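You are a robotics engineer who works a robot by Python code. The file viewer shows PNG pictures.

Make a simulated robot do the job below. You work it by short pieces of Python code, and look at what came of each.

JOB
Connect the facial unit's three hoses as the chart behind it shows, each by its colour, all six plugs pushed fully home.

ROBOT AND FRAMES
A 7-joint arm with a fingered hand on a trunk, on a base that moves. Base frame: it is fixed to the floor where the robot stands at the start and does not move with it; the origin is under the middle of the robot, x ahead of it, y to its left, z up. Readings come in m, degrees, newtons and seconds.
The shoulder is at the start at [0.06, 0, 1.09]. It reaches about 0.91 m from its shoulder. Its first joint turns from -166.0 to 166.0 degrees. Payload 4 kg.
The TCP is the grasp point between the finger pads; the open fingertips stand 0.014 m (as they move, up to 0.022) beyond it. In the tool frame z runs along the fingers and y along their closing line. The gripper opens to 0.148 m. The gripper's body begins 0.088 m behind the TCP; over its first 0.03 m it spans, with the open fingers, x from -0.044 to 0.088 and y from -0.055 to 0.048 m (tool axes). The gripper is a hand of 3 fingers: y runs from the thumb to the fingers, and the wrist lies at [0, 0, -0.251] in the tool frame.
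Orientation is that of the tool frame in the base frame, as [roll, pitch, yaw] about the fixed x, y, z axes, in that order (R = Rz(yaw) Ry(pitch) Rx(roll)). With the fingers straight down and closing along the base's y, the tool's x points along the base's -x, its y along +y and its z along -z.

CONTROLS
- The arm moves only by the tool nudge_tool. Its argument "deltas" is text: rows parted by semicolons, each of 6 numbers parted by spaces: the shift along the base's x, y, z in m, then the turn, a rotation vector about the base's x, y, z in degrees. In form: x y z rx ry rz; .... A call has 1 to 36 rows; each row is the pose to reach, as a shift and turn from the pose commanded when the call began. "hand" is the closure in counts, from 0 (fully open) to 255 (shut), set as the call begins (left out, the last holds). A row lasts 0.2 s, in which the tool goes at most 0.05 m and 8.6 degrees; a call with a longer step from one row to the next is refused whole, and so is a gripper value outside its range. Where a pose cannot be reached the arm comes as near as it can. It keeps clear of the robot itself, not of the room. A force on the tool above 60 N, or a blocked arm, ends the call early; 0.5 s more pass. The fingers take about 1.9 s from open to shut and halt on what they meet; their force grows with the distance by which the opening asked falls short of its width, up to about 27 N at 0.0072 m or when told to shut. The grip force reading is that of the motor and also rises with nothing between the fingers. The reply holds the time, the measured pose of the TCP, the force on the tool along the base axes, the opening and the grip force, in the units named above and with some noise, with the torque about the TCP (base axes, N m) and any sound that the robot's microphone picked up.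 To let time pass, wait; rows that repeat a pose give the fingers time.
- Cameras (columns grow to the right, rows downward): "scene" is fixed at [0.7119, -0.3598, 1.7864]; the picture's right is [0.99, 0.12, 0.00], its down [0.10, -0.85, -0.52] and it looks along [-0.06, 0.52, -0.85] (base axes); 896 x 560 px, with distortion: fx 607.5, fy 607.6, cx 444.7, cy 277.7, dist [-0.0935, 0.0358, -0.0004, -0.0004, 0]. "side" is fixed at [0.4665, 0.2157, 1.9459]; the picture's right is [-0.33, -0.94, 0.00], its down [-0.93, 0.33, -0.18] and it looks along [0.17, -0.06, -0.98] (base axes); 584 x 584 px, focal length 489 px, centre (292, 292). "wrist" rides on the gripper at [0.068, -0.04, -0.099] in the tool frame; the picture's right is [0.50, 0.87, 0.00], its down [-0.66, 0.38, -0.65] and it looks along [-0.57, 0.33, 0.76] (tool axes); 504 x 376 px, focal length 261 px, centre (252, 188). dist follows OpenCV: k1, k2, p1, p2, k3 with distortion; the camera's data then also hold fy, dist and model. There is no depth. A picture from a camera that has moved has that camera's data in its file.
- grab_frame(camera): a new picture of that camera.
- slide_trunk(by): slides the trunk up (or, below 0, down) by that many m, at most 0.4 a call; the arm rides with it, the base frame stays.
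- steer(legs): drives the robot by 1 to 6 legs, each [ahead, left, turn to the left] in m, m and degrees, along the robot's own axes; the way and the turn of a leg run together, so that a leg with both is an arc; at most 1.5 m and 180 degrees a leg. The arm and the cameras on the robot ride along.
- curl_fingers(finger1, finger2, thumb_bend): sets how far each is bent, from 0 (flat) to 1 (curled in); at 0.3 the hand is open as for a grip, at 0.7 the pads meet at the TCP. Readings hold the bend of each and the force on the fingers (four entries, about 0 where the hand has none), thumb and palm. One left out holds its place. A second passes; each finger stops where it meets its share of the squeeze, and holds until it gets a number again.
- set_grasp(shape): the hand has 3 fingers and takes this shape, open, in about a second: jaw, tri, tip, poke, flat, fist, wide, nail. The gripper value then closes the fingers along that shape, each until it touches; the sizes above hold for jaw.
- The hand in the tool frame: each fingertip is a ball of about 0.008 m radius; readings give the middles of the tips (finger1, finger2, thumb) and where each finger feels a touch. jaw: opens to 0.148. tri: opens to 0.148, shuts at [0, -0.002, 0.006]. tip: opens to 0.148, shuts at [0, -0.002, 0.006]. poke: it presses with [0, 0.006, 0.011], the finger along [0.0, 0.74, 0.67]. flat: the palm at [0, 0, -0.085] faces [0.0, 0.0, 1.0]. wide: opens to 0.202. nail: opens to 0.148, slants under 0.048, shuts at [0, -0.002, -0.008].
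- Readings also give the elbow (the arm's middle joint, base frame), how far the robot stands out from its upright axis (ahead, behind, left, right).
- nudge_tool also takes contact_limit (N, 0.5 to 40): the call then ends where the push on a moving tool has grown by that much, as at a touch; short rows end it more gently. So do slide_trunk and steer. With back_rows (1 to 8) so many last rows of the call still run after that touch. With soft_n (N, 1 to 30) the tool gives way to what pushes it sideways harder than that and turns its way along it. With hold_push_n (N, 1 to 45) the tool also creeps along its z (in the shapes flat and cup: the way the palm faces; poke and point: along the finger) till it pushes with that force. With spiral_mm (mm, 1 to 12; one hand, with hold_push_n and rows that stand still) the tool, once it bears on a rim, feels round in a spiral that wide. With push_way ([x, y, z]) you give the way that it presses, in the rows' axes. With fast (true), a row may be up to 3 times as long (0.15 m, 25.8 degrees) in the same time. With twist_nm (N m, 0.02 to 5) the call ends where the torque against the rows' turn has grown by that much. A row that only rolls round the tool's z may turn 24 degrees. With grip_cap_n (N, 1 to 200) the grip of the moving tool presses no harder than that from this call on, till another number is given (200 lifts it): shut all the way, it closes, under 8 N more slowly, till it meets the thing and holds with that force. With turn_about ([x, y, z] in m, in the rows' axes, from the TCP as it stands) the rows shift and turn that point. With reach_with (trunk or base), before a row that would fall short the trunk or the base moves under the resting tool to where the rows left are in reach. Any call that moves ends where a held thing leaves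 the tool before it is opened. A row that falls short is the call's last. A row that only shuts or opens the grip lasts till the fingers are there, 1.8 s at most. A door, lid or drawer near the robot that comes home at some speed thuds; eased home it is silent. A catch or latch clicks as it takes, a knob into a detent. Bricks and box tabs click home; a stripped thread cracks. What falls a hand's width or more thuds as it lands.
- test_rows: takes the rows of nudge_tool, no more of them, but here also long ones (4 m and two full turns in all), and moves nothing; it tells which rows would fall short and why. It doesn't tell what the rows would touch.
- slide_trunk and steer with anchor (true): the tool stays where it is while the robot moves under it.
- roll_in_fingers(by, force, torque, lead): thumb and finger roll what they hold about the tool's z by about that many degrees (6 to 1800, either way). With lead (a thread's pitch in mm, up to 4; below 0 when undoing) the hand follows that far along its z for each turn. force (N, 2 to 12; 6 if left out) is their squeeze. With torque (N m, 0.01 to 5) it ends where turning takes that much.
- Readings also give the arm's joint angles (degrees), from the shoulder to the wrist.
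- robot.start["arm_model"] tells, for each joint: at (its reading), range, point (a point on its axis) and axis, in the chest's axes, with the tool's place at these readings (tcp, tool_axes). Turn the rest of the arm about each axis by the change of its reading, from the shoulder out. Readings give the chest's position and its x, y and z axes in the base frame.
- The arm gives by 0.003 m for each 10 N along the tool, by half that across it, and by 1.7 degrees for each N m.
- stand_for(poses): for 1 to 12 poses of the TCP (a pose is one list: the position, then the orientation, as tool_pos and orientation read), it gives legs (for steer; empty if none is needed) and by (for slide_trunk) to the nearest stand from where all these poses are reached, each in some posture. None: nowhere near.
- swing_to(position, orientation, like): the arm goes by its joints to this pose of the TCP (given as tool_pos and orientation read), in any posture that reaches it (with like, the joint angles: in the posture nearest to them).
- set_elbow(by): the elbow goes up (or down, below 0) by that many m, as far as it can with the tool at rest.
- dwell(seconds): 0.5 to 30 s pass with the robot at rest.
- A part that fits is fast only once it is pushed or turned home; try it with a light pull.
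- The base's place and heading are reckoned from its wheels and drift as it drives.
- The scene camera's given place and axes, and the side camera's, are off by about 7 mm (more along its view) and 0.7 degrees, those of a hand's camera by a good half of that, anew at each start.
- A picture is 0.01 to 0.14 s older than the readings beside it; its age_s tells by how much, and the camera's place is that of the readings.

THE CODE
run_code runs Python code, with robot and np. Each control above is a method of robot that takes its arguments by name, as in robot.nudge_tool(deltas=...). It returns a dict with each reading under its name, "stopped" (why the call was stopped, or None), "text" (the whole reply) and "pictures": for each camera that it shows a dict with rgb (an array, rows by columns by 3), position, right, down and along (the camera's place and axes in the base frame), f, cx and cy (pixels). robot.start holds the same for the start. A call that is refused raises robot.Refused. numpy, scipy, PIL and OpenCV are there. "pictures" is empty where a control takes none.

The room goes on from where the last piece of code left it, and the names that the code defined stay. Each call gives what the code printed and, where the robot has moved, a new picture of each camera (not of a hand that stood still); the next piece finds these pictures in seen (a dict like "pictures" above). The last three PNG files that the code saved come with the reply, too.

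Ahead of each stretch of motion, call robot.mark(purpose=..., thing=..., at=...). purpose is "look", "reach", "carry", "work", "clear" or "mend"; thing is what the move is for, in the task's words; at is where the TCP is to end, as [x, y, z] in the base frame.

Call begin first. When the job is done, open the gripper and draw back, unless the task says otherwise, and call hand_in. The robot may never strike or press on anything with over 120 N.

Request:
begin()

```text
The code runs in /workdir/runs/start0.
t: 0.0
tool_pos: [0.3438, 0.154, 1.1142]
orientation: [-180.0, 0.0, 180.0]
contact_force: [-0.2, -0.8, -0.5]
torque: [0.01, -0.02, -0.02]
finger_gap: 0.1479
gripper_force: 0.0
shape: jaw
bend: [0.3, 0.3, 0.3]
finger forces: [0.0, 0.0, 0.0, 0.0, 0.0, 0.1]
fingertips: [[0.0709, 0.0406, 0.0065], [-0.0711, 0.0405, 0.0064], [-0.0004, -0.0827, 0.007]]
joint angles: [-92.5, -11.1, -56.9, 114.4, -9.7, 72.0, -50.8]
elbow: [0.0923, -0.0473, 1.4243]
trunk travel left (down, up): [-0.525, 0.065]
robot x, y, heading: [0.0026, 0.0004, 0.0]
stands out: [0.426, 0.285, 0.329, 0.261]
chest position: [-0.0004, -0.001, 1.0957]
chest axes: [[1.0, 0.0, 0.0], [0.0, 1.0, -0.0001], [0.0, 0.0001, 1.0]]
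at 0 s; pictures: scene, wrist, side
```

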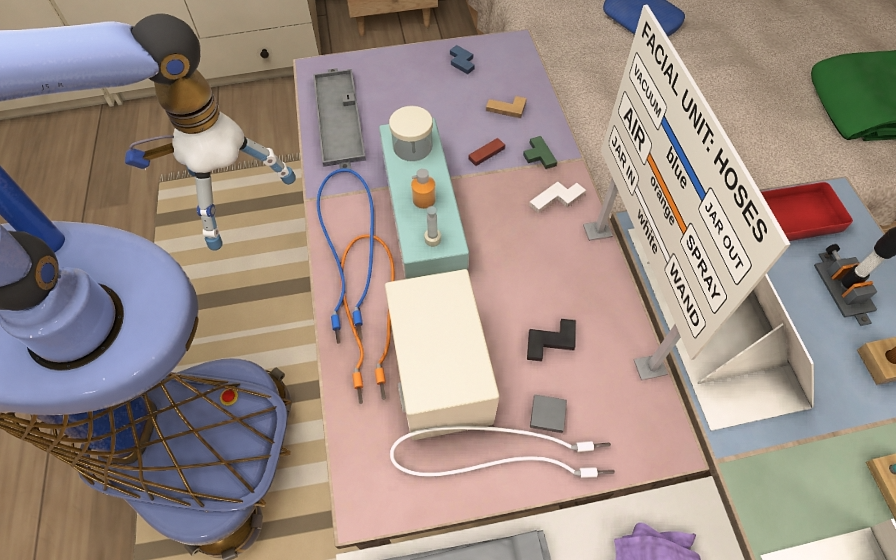

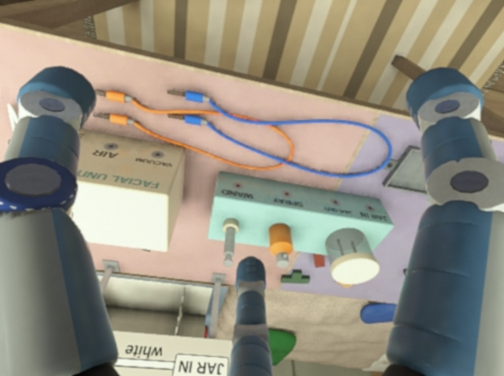

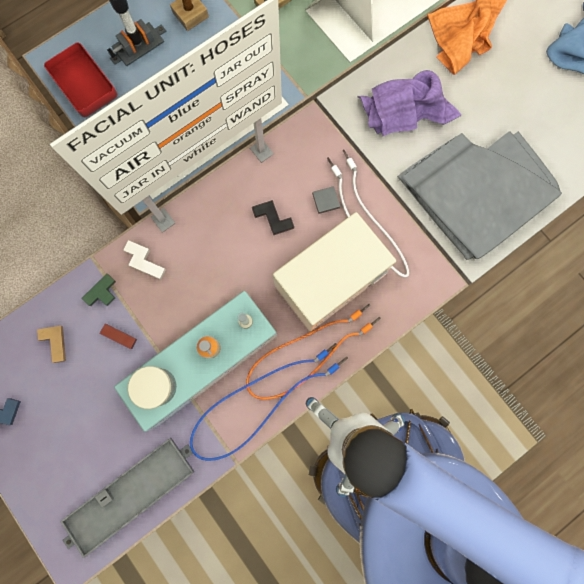

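```python
import cv2
from PIL import Image
st=robot.start
print(st.keys())
for k,v in st['pictures'].items():
    print(k,{a:(b if a!='rgb' else b.shape) for a,b in v.items()})
print(st['arm_model'])
print(st['text'])
def crop(pic,box,s,name,rot=0):
    im=Image.fromarray(pic['rgb']).crop(box)
    im=im.resize((int(im.width*s),int(im.height*s)),Image.BICUBIC)
    if rot: im=im.rotate(rot,expand=True)
    im.save(name)
P0=st['pictures']
crop(P0['scene'],(290,90,650,500),3,'a.png')
crop(P0['wrist'],(60,60,440,300),4,'b.png',180)
crop(P0['side'],(100,130,440,480),4,'c.png')
```

```text
dict_keys(['stopped', 'text', 't', 'tool_pos', 'orientation', 'contact_force', 'torque', 'finger_gap', 'gripper_force', 'shape', 'bend', 'finger forces', 'fingertips', 'joint angles', 'elbow', 'trunk travel left (down, up)', 'robot x, y, heading', 'stands out', 'chest position', 'chest axes', 'pictures', 'arm_model'])
scene {'position': array([ 0.7119, -0.3598,  1.7864]), 'right': array([0.9933, 0.1152, 0.    ]), 'down': array([ 0.0983, -0.8474, -0.5217]), 'along': array([-0.0601,  0.5183, -0.8531]), 'f': 607.5, 'cx': 444.7, 'cy': 277.7, 'fy': 607.6, 'dist': array([-0.0935,  0.0358, -0.0004, -0.0004,  0.    ]), 'model': 'radial', 'age_s': 0.09, 'rgb': (560, 896, 3)}
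wrist {'position': array([0.2738, 0.1137, 1.2128]), 'right': array([-0.5008,  0.8656, -0.001 ]), 'down': array([0.6549, 0.3796, 0.6534]), 'along': array([ 0.566 ,  0.3266, -0.757 ]), 'f': 260.8, 'cx': 252.0, 'cy': 188.0, 'age_s': 0.116, 'rgb': (376, 504, 3)}
side {'position': array([0.4665, 0.2157, 1.9459]), 'right': array([-0.3341, -0.9425,  0.    ]), 'down': array([-0.9278,  0.3289, -0.1759]), 'along': array([ 0.1658, -0.0588, -0.9844]), 'f': 489.4, 'cx': 292.0, 'cy': 292.0, 'age_s': 0.099, 'rgb': (584, 584, 3)}
{'at': [-92.55, -11.06, -56.87, 114.36, -9.72, 71.98, -50.79], 'range': [[-164.0, 164.0], [-84.0, 118.0], [-147.0, 147.0], [2.0, 147.0], [-164.0, 164.0], [-115.0, 115.0], [-172.0, 172.0]], 'point': [[0.06, -0.0001, -0.1677], [0.06, -0.0001, -0.0058], [0.0609, -0.0194, 0.0933], [0.0925, -0.0437, 0.3284], [0.1813, 0.0208, 0.3306], [0.3434, 0.153, 0.2626], [0.3434, 0.153, 0.1926]], 'axis': [[0.0, 0.0001, -1.0], [-0.999, -0.0445, 0.0], [0.0085, -0.1917, 0.9814], [-0.5825, 0.7968, 0.1607], [0.7369, 0.6011, -0.3093], [-0.6321, 0.7749, 0.0], [0.0, 0.0001, -1.0]], 'slides': [False, False, False, False, False, False, False], 'tcp': [0.3434, 0.153, 0.0119], 'tool_axes': [[-1.0, 0.0002, 0.0], [0.0002, 1.0, 0.0001], [0.0, 0.0001, -1.0]]}
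t: 0.0
tool_pos: [0.3438, 0.154, 1.1142]
orientation: [-180.0, 0.0, 180.0]
contact_force: [-0.2, -0.8, -0.5]
torque: [0.01, -0.02, -0.02]
finger_gap: 0.1479
gripper_force: 0.0
shape: jaw
bend: [0.3, 0.3, 0.3]
finger forces: [0.0, 0.0, 0.0, 0.0, 0.0, 0.1]
fingertips: [[0.0709, 0.0406, 0.0065], [-0.0711, 0.0405, 0.0064], [-0.0004, -0.0827, 0.007]]
joint angles: [-92.5, -11.1, -56.9, 114.4, -9.7, 72.0, -50.8]
elbow: [0.0923, -0.0473, 1.4243]
trunk travel left (down, up): [-0.525, 0.065]
robot x, y, heading: [0.0026, 0.0004, 0.0]
stands out: [0.426, 0.285, 0.329, 0.261]
chest position: [-0.0004, -0.001, 1.0957]
chest axes: [[1.0, 0.0, 0.0], [0.0, 1.0, -0.0001], [0.0, 0.0001, 1.0]]
at 0 s; pictures: a.png, b.png, c.png
```

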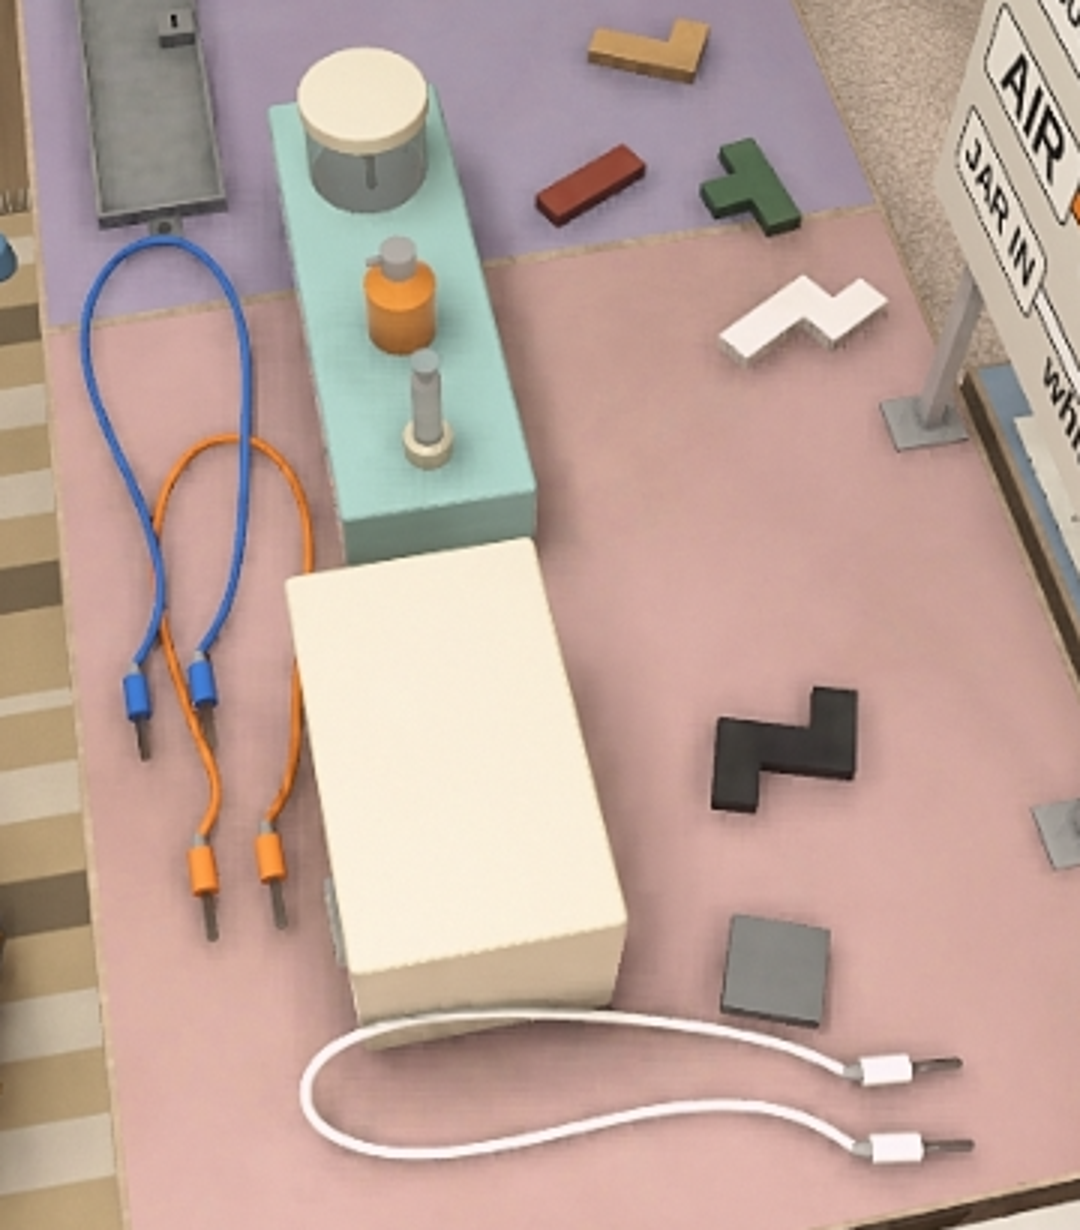

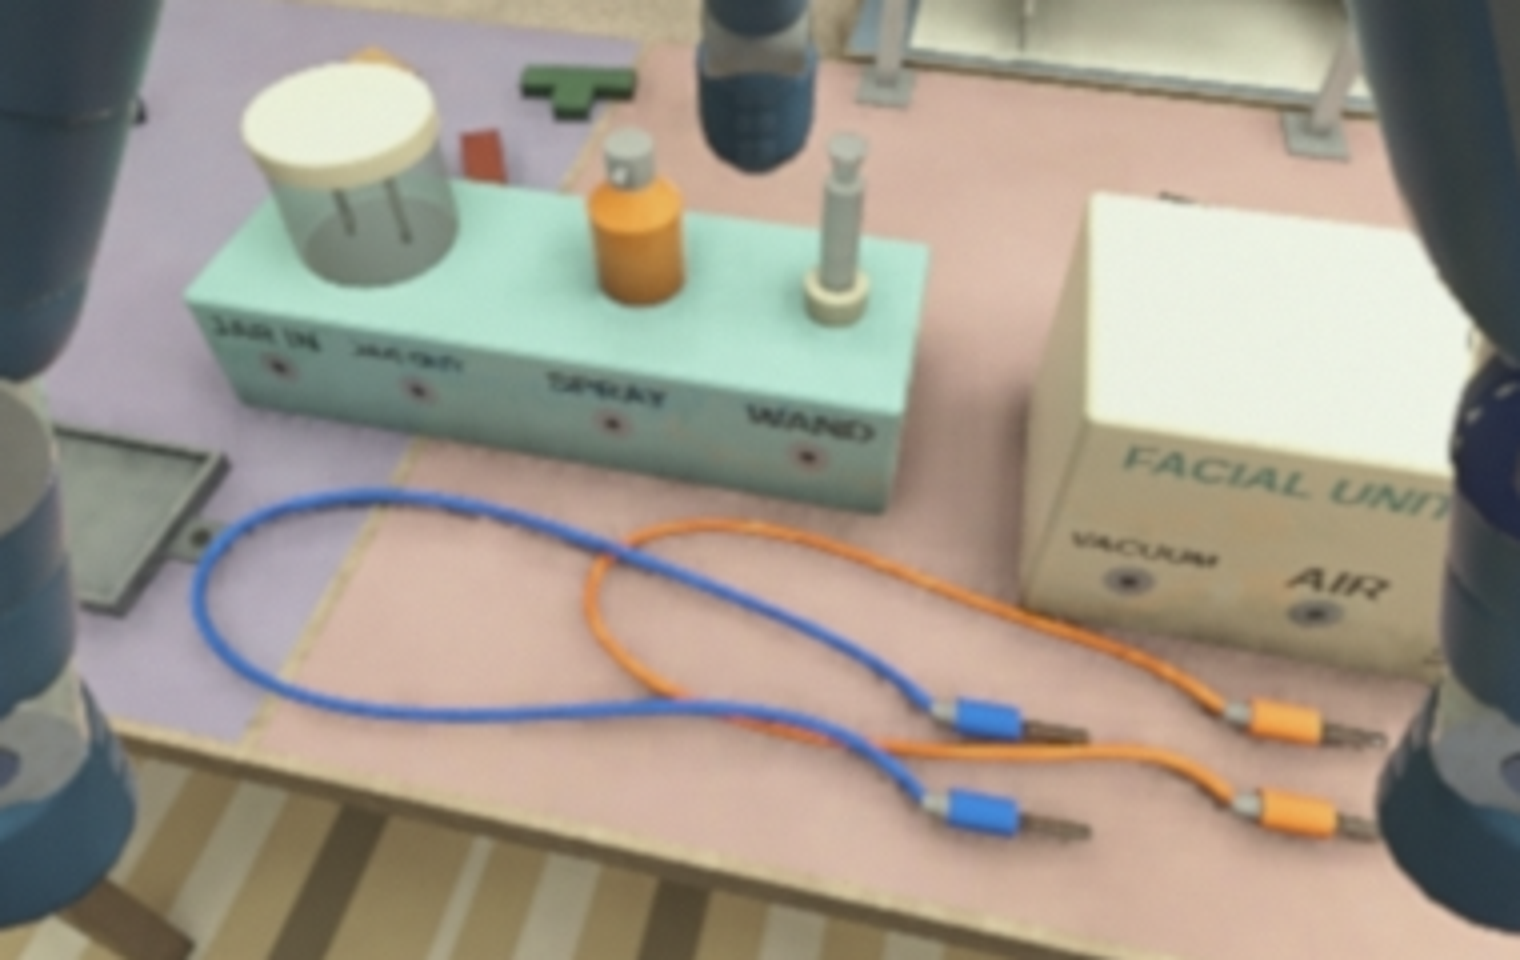

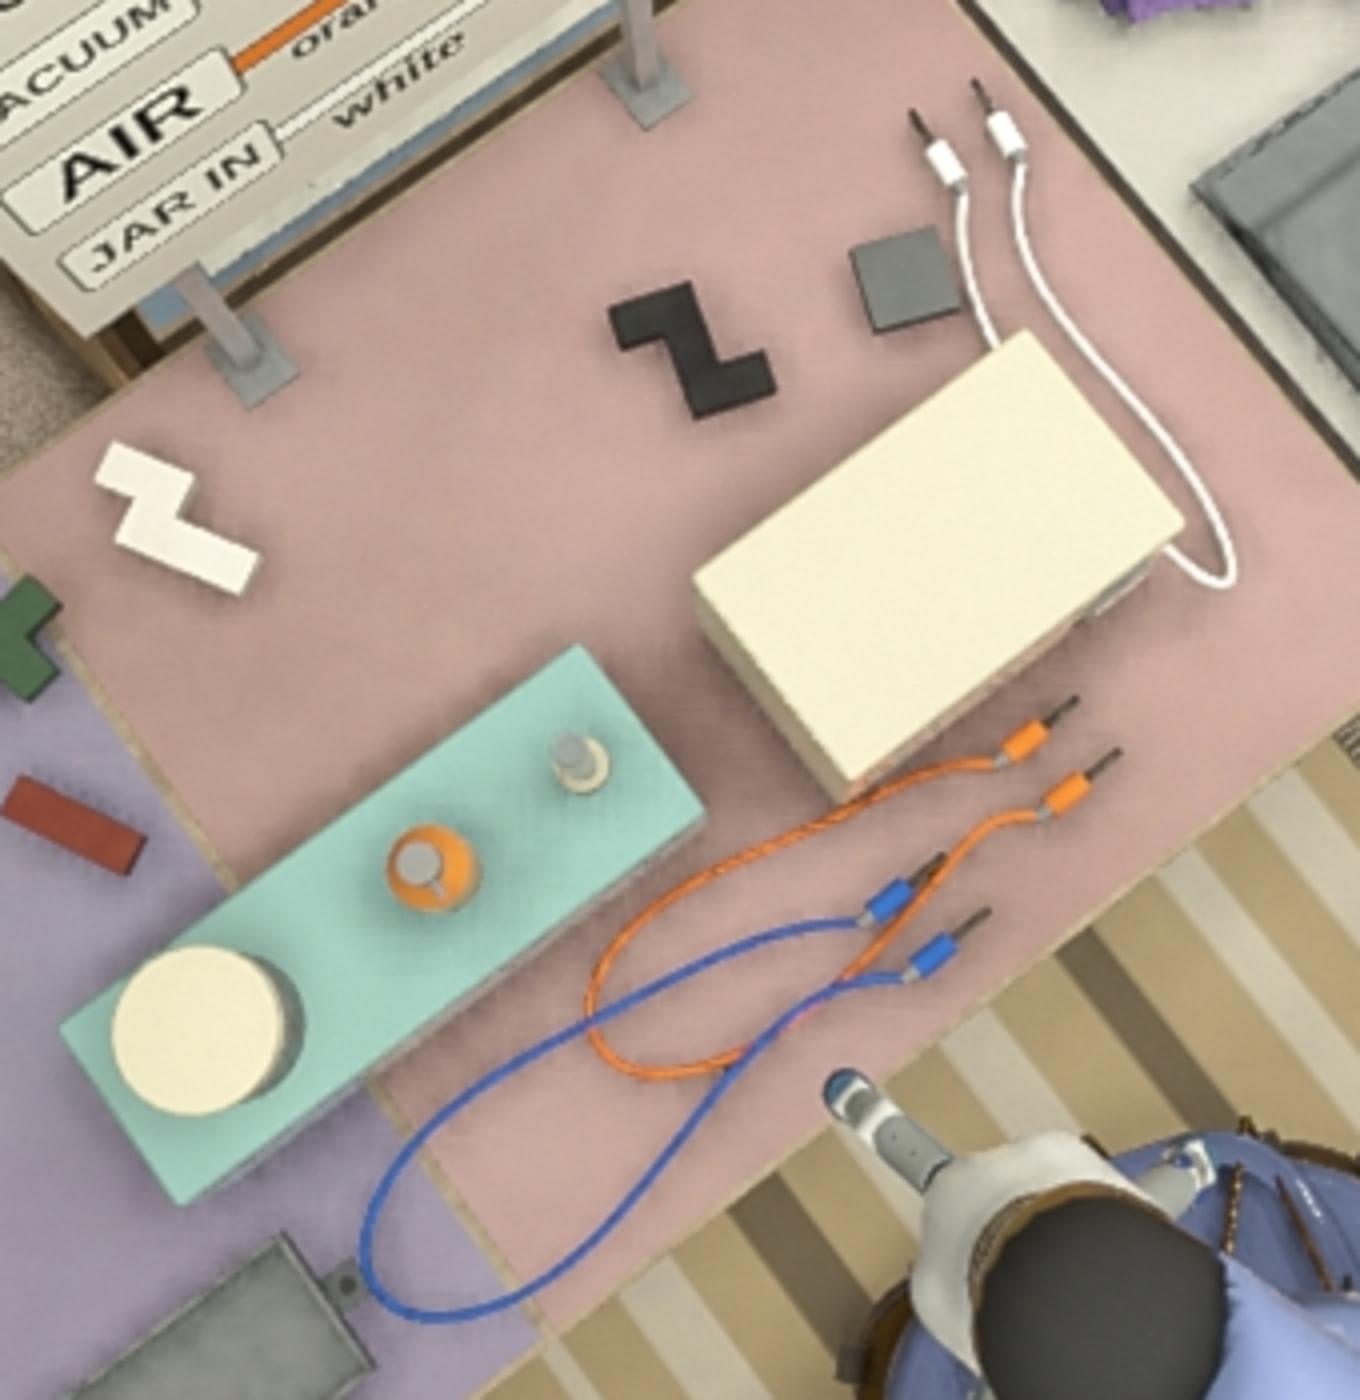

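```python
from scipy.spatial.transform import Rotation as Rot
from scipy.optimize import least_squares
from PIL import ImageDraw
np.set_printoptions(precision=4,suppress=True,linewidth=150)
def grab(cam,n=6):
    ims=[]
    for i in range(n):
        r=robot.grab_frame(camera=cam)
        p=r['pictures'][cam]
        ims.append(p['rgb'].astype(np.float32))
    p=dict(p); p['rgbf']=np.mean(ims,0); p['rgb']=np.clip(p['rgbf']+0.5,0,255).astype(np.uint8)
    p['r']=r
    return p
def zoom(pic,box,s,name=None,grid=10,marks=None,gamma=1.0):
    x0,y0,x1,y1=box
    src=pic['rgbf'] if 'rgbf' in pic else pic['rgb'].astype(np.float32)
    W,H=int((x1-x0)*s),int((y1-y0)*s)
    # output pixel u -> source x = x0 + u/s (pixel centre coords)
    M=np.array([[1/s,0,x0],[0,1/s,y0]],float)
    im=cv2.warpAffine(src,M,(W,H),flags=cv2.INTER_CUBIC|cv2.WARP_INVERSE_MAP)
    im=255*(np.clip(im,0,255)/255)**gamma
    im=Image.fromarray(im.astype(np.uint8)); d=ImageDraw.Draw(im)
    if grid:
        for x in range(int(np.ceil(x0/grid))*grid,int(x1),grid):
            d.line([((x-x0)*s,0),((x-x0)*s,8)],fill=(255,255,0)); d.text(((x-x0)*s+2,8),str(x),fill=(255,255,0))
        for y in range(int(np.ceil(y0/grid))*grid,int(y1),grid):
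            d.line([(0,(y-y0)*s),(8,(y-y0)*s)],fill=(255,255,0)); d.text((10,(y-y0)*s-5),str(y),fill=(255,255,0))
    if marks is not None:
        for m in marks:
            u,v=(m[0]-x0)*s,(m[1]-y0)*s
            d.line([(u-5,v),(u+5,v)],fill=(255,0,0)); d.line([(u,v-5),(u,v+5)],fill=(255,0,0))
    if name: im.save(name)
    return im
S0=grab('scene',10); D0=grab('side',10); W0=grab('wrist',10)
print(W0['r']['text'])
print(W0['r'].keys())
zoom(S0,(310,230,510,450),6,'a.png')
zoom(D0,(230,190,420,390),6,'b.png')
zoom(W0,(70,70,410,290),4.5,'c.png')
```

```text
taken
dict_keys(['stopped', 'text', 'taken', 'pictures'])
at 0 s; pictures: a.png, b.png, c.png
```

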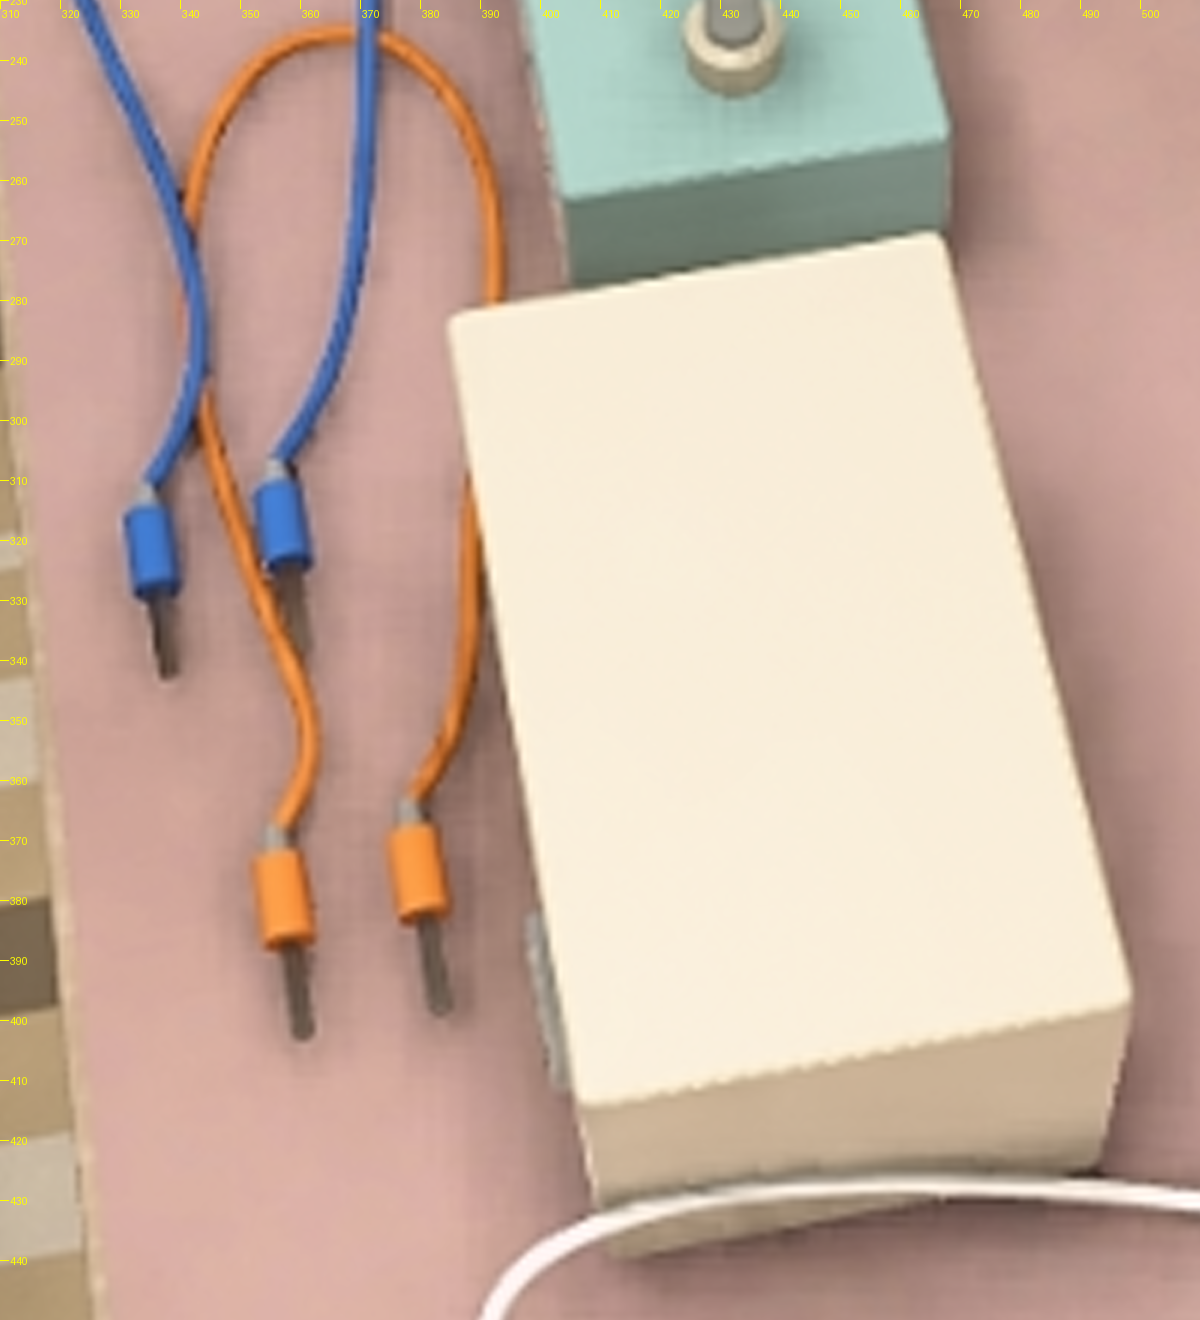

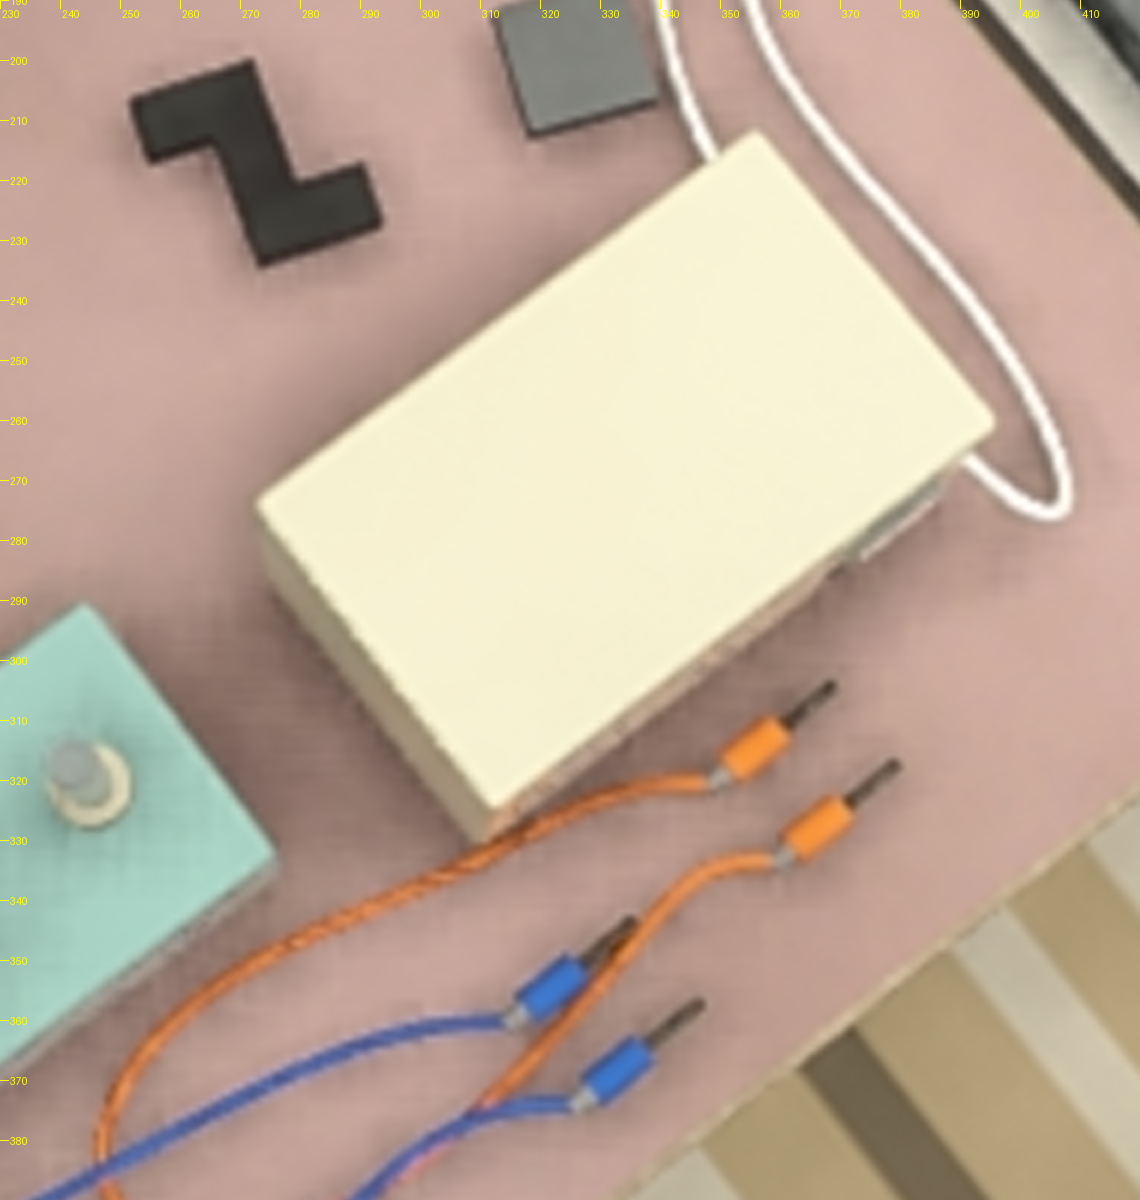

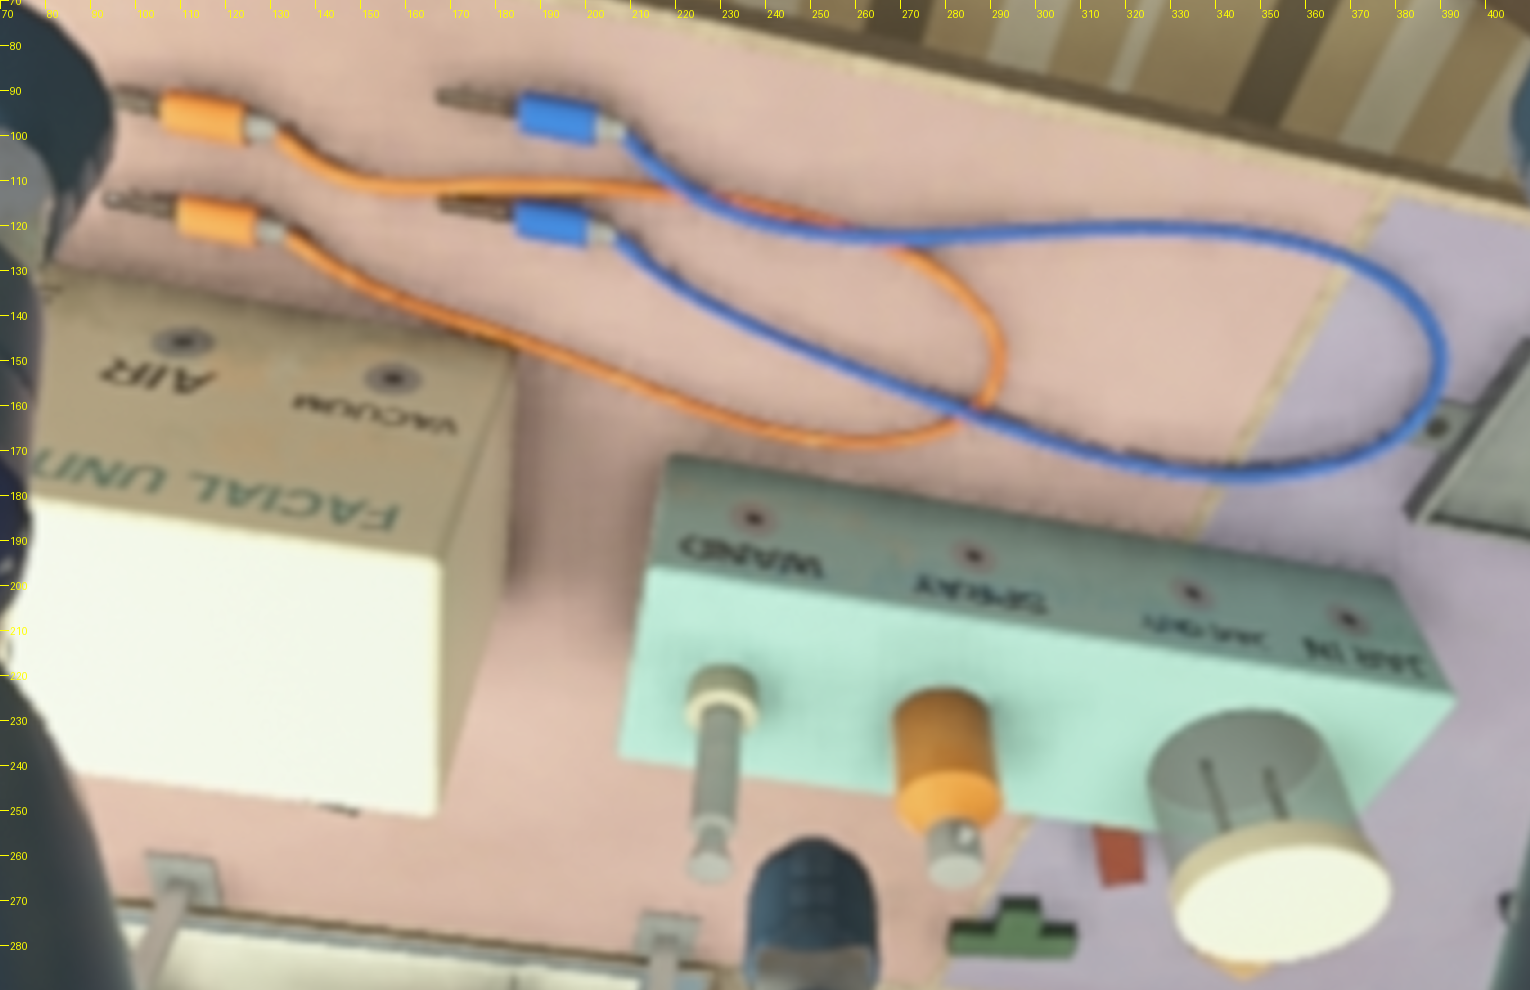

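```python
zoom(S0,(300,60,540,290),6,'a.png')
zoom(D0,(90,270,300,480),6,'b.png')
im1=zoom(S0,(520,380,640,490),8); im2=zoom(D0,(300,130,380,240),8)
im=Image.new('RGB',(im1.width+im2.width,im1.height)); im.paste(im1,(0,0)); im.paste(im2,(im1.width,0)); im.save('c.png')
```

```text
at 0 s; pictures: a.png, b.png, c.png
```

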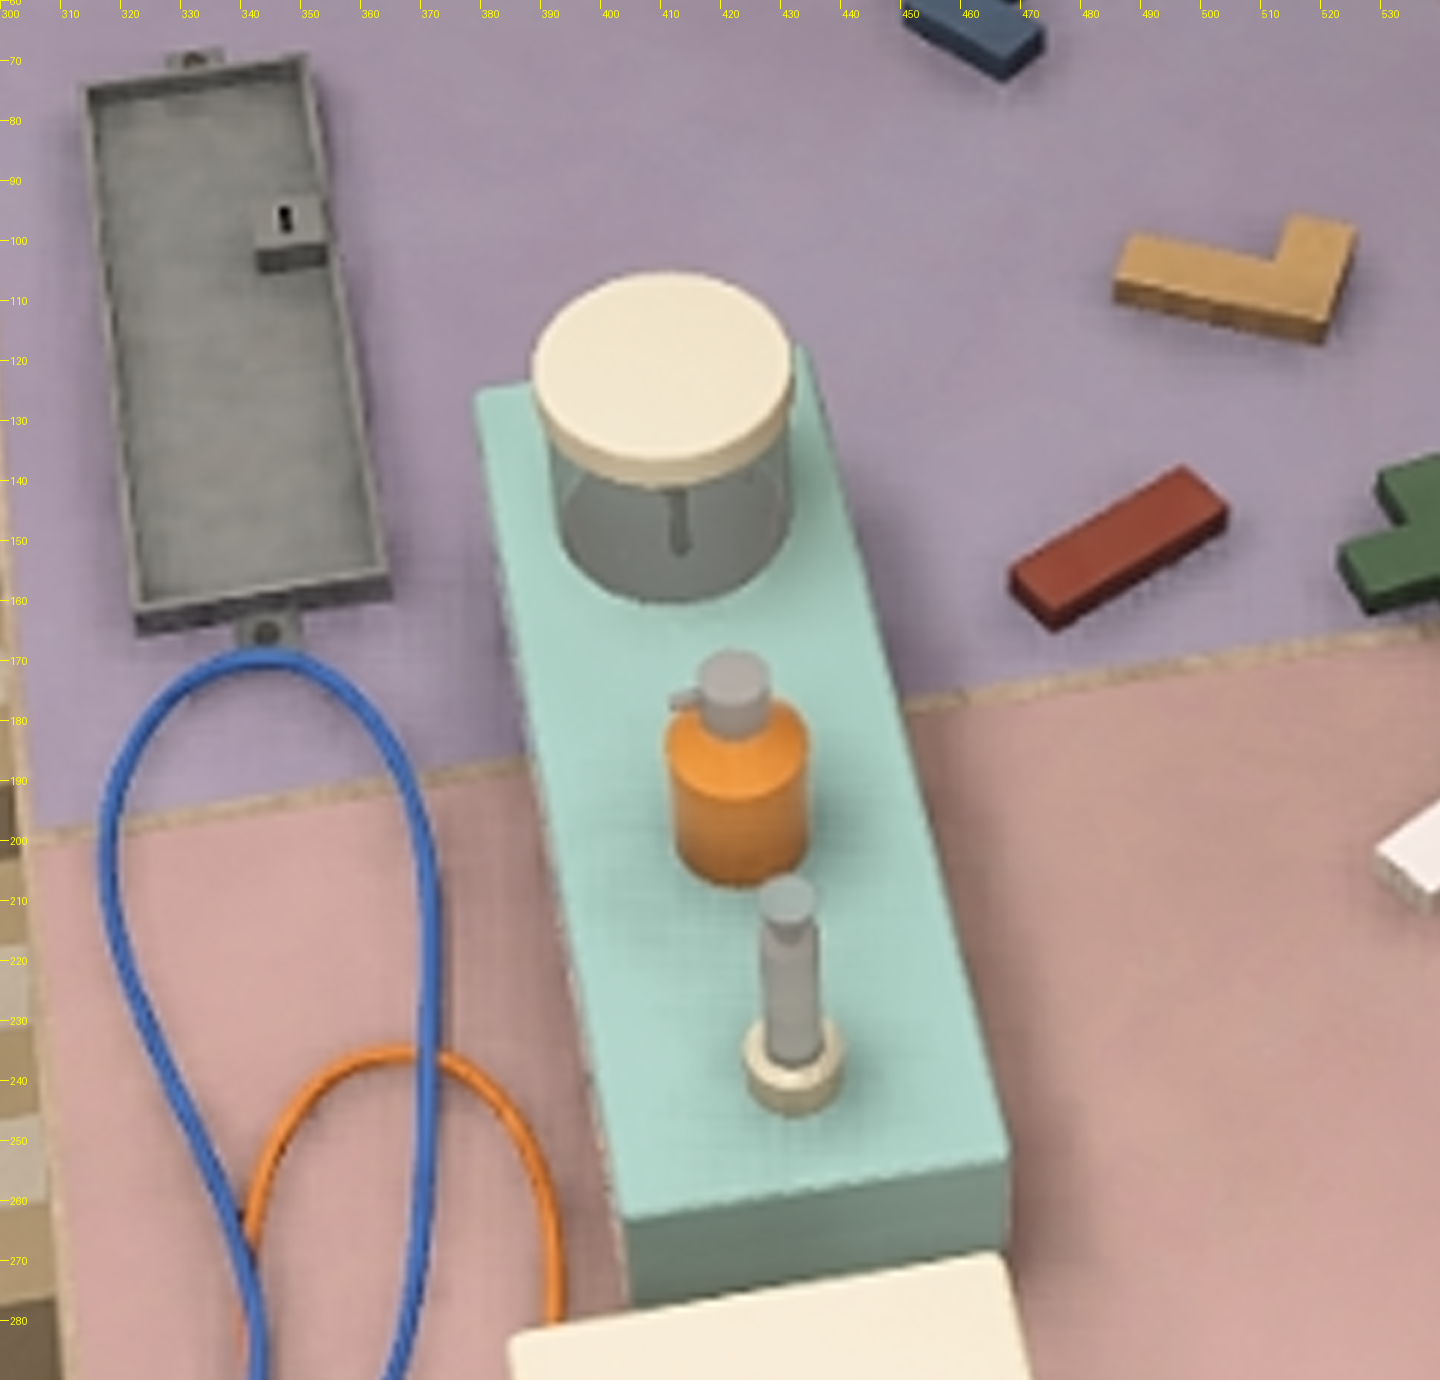

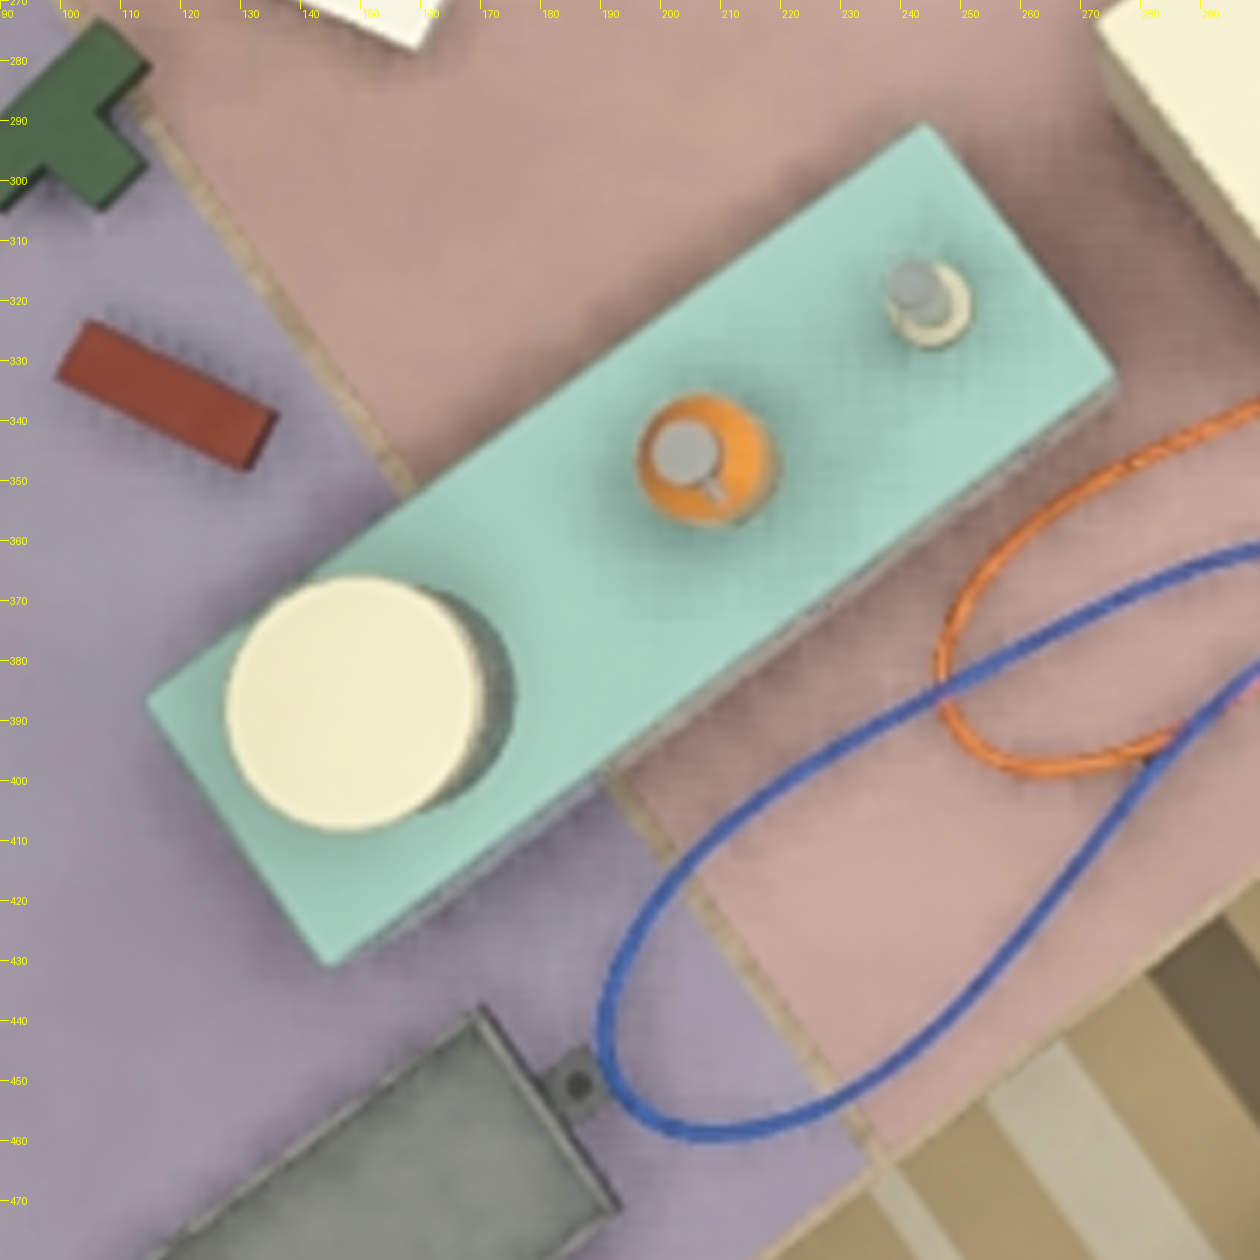

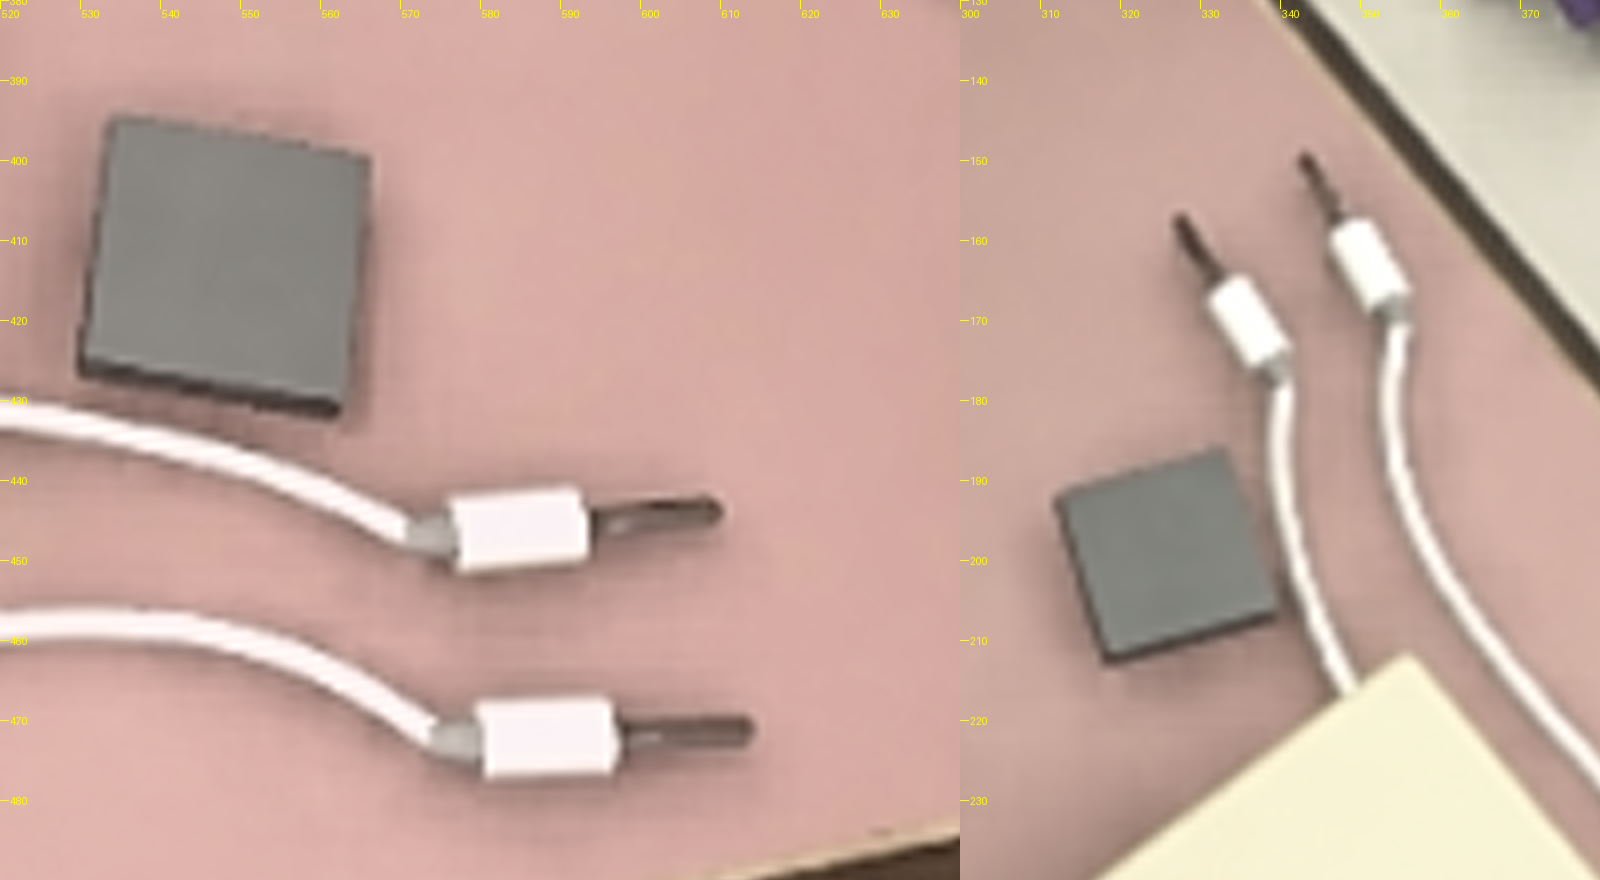

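```python
def Rof(o): return Rot.from_euler('xyz',o,degrees=True).as_matrix()
def camR(p): 
    R=np.array([p['right'],p['down'],p['along']],float).T
    u,s,vt=np.linalg.svd(R); return u@vt
CORR={'scene':np.zeros(6),'side':np.zeros(6),'wrist':np.zeros(6)}
def campose(p,corr=None):
    c=(corr or CORR)[p['cam']]
    R=camR(p)
    return np.array(p['position'])+R@c[:3], R@Rot.from_rotvec(c[3:6]).as_matrix()
def proj(p,X,corr=None):
    C,R=campose(p,corr)
    X=np.asarray(X,float)
    q=(X-C)@R
    x=q[...,0]/q[...,2]; y=q[...,1]/q[...,2]
    if 'dist' in p:
        k1,k2,p1,p2,k3=p['dist']; r2=x*x+y*y
        g=1+k1*r2+k2*r2*r2+k3*r2**3
        x,y=x*g+2*p1*x*y+p2*(r2+2*x*x), y*g+p1*(r2+2*y*y)+2*p2*x*y
        return np.stack([p['f']*x+p['cx'],p['fy']*y+p['cy']],-1)
    return np.stack([p['f']*x+p['cx']-0.5,p['f']*y+p['cy']-0.5],-1)
def ray(p,uv,corr=None):
    C,R=campose(p,corr)
    if 'dist' in p:
        K=np.array([[p['f'],0,p['cx']],[0,p['fy'],p['cy']],[0,0,1]])
        x,y=cv2.undistortPoints(np.array([[uv]],float),K,np.array(p['dist'],float))[0,0]
    else: x,y=(uv[0]+0.5-p['cx'])/p['f'],(uv[1]+0.5-p['cy'])/p['f']
    d=R@np.array([x,y,1.]); return C,d/np.linalg.norm(d)
def onplane(p,uv,P,n):
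    C,d=ray(p,uv); n=np.array(n,float); return C+d*((np.array(P)-C)@n)/(d@n)
def onz(p,uv,z): return onplane(p,uv,[0,0,z],[0,0,1])
def tri(obs):
    A=np.zeros((3,3));b=np.zeros(3)
    for p,uv in obs:
        C,d=ray(p,uv); M=np.eye(3)-np.outer(d,d); A+=M; b+=M@C
    X0=np.linalg.solve(A,b)
    r=least_squares(lambda X:np.concatenate([proj(p,X)-uv for p,uv in obs]),X0)
    return r.x,r.fun
S0['cam']='scene';D0['cam']='side';W0['cam']='wrist'
_g=grab
def grab(cam,n=6):
    p=_g(cam,n); p['cam']=cam; return p
OBS={
'u_pm':[(S0,(384.5,282.7)),(D0,(312.2,324.7)),(W0,(168,194.7))],
'u_pp':[(S0,(466.8,268.2)),(D0,(272.3,273.8)),(W0,(167.1,251.6))],
'u_mp':[(S0,(498.8,396.7)),(D0,(356.2,211.3))],
'u_mm':[(S0,(406.7,414.5)),(D0,(396.2,260.3))],
't_mm':[(S0,(404.2,263.2)),(D0,(276,332.3)),(W0,(214.2,195.8))],
't_mp':[(S0,(468.5,252.3)),(D0,(244.2,290)),(W0,(207.1,238.2))],
't_pm':[(S0,(379,125.3)),(D0,(144.8,431.5)),(W0,(393.6,224.9))],
't_pp':[(S0,(433.7,117.3)),(D0,(114,387))],
'bo':[(S0,(335.3,321.8)),(D0,(333,368.5)),(W0,(193.8,96.4))],
'bi':[(S0,(357.2,317.3)),(D0,(321.8,354.7)),(W0,(192.4,120.2))],
'oo':[(S0,(357.3,379.7)),(D0,(366.2,328.2)),(W0,(115.1,96.2))],
'oi':[(S0,(379.7,375.2)),(D0,(355.8,314.8)),(W0,(118.2,119.6))],
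'bo_t':[(S0,(338,343)),(D0,(347.3,356.7)),(W0,(166.9,91.3))],
'bi_t':[(D0,(336,343)),(W0,(167.3,115.3))],
'oo_t':[(S0,(360.5,403.3)),(D0,(379.8,317))],
'oi_t':[(S0,(383.5,399.3)),(D0,(369.2,303.8)),(W0,(92.7,114))],
'w1':[(S0,(585,446.2)),(D0,(336.1,170.2))],
'w2':[(S0,(588.4,472.2)),(D0,(351.1,163.1))],
'w1_t':[(S0,(610.2,443.9)),(D0,(327.2,156.8))],
'w2_t':[(S0,(614.2,471.1)),(D0,(342.9,149))],
'lid':[(S0,(410.5,120.8)),(D0,(148.7,387.2)),(W0,(355.1,270.7))],
'spray':[(S0,(422.2,172.8)),(D0,(204.2,345.3)),(W0,(282.4,263.6))],
'wand':[(S0,(431.3,209.8)),(D0,(242,317)),(W0,(227.8,262.7))],
'screw':[(S0,(344.5,165.5)),(D0,(186.5,450.7)),(W0,(389.3,164.9))],
}
for k,o in OBS.items():
    X,r=tri(o); print(k,X,np.round(r,1))
R0=Rof(st['orientation']); T0=np.array(st['tool_pos'])
tips=np.array(st['fingertips'])@R0.T+T0
zoom(S0,(180,130,320,270),7,'a.png',marks=proj(S0,tips))
zoom(D0,(290,380,420,510),7,'b.png',marks=proj(D0,tips))
zoom(W0,(0,0,504,376),3,'c.png',marks=proj(W0,tips),grid=20)
```

```text
u_pm [0.5555 0.137  0.9336] [0.3 0.2 0.7 0.3 0.4 0.3]
u_pp [0.6862 0.1795 0.9361] [ 0.  -0.1  0.6 -0.4  0.5  0.1]
u_mp [ 0.7554 -0.0363  0.9326] [ 0.4 -0.1  0.4  0.5]
u_mm [ 0.6245 -0.0784  0.9314] [ 0.7 -0.2  0.7  0.7]
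t_mm [0.5728 0.2127 0.8786] [-0.1  0.3  0.5 -0.4  0.7  0.3]
t_mp [0.6844 0.2484 0.8805] [ 0.   0.1  0.5 -0.3  0.6  0.1]
t_pm [0.4684 0.5437 0.8789] [-0.5  0.6 -0.3 -0.6  0.4  0.2]
t_pp [0.5785 0.5794 0.8805] [-0.6  0.2 -0.4 -0.5]
bo [0.457  0.1162 0.8107] [-0.3  0.5  0.8 -0.3  0.8  0.6]
bi [0.4952 0.1294 0.8119] [-0.2  0.5  0.9 -0.4  0.9  0.6]
oo [0.5176 0.0102 0.8127] [-0.6  0.5  1.4 -0.4  1.   0.9]
oi [0.5548 0.0228 0.8139] [-0.3  0.4  1.1 -0.2  0.8  0.7]
bo_t [0.4707 0.0763 0.8098] [-0.1  0.2  0.6 -0.   0.4  0.3]
bi_t [0.5095 0.0894 0.808 ] [ 0.6 -0.3  0.5  0.1]
oo_t [ 0.531  -0.0275  0.8068] [ 0.3 -0.1  0.3  0.4]
oi_t [ 0.5684 -0.0171  0.8095] [ 0.   0.1  1.2 -0.   0.6  0.4]
w1 [ 0.9081 -0.0585  0.8065] [ 0.2 -0.1  0.2  0.3]
w2 [ 0.9139 -0.1002  0.8056] [ 0.1 -0.   0.1  0.2]
w1_t [ 0.9496 -0.0501  0.8054] [ 0.1 -0.   0.1  0.1]
w2_t [ 0.9555 -0.0943  0.8058] [ 0.2 -0.1  0.2  0.2]
lid [0.5468 0.4894 0.9528] [-0.2  0.4 -0.2 -0.2  0.2  0.2]
spray [0.5883 0.3581 0.9573] [ 0.1  0.1  0.4 -0.3  0.5  0.1]
wand [0.616  0.2675 0.9695] [-0.2  0.1  0.3 -0.6  0.5  0.1]
screw [0.3964 0.4902 0.8056] [-0.3  0.5 -0.2 -0.1  0.2  0.3]
at 0 s; pictures: a.png, b.png, c.png
```

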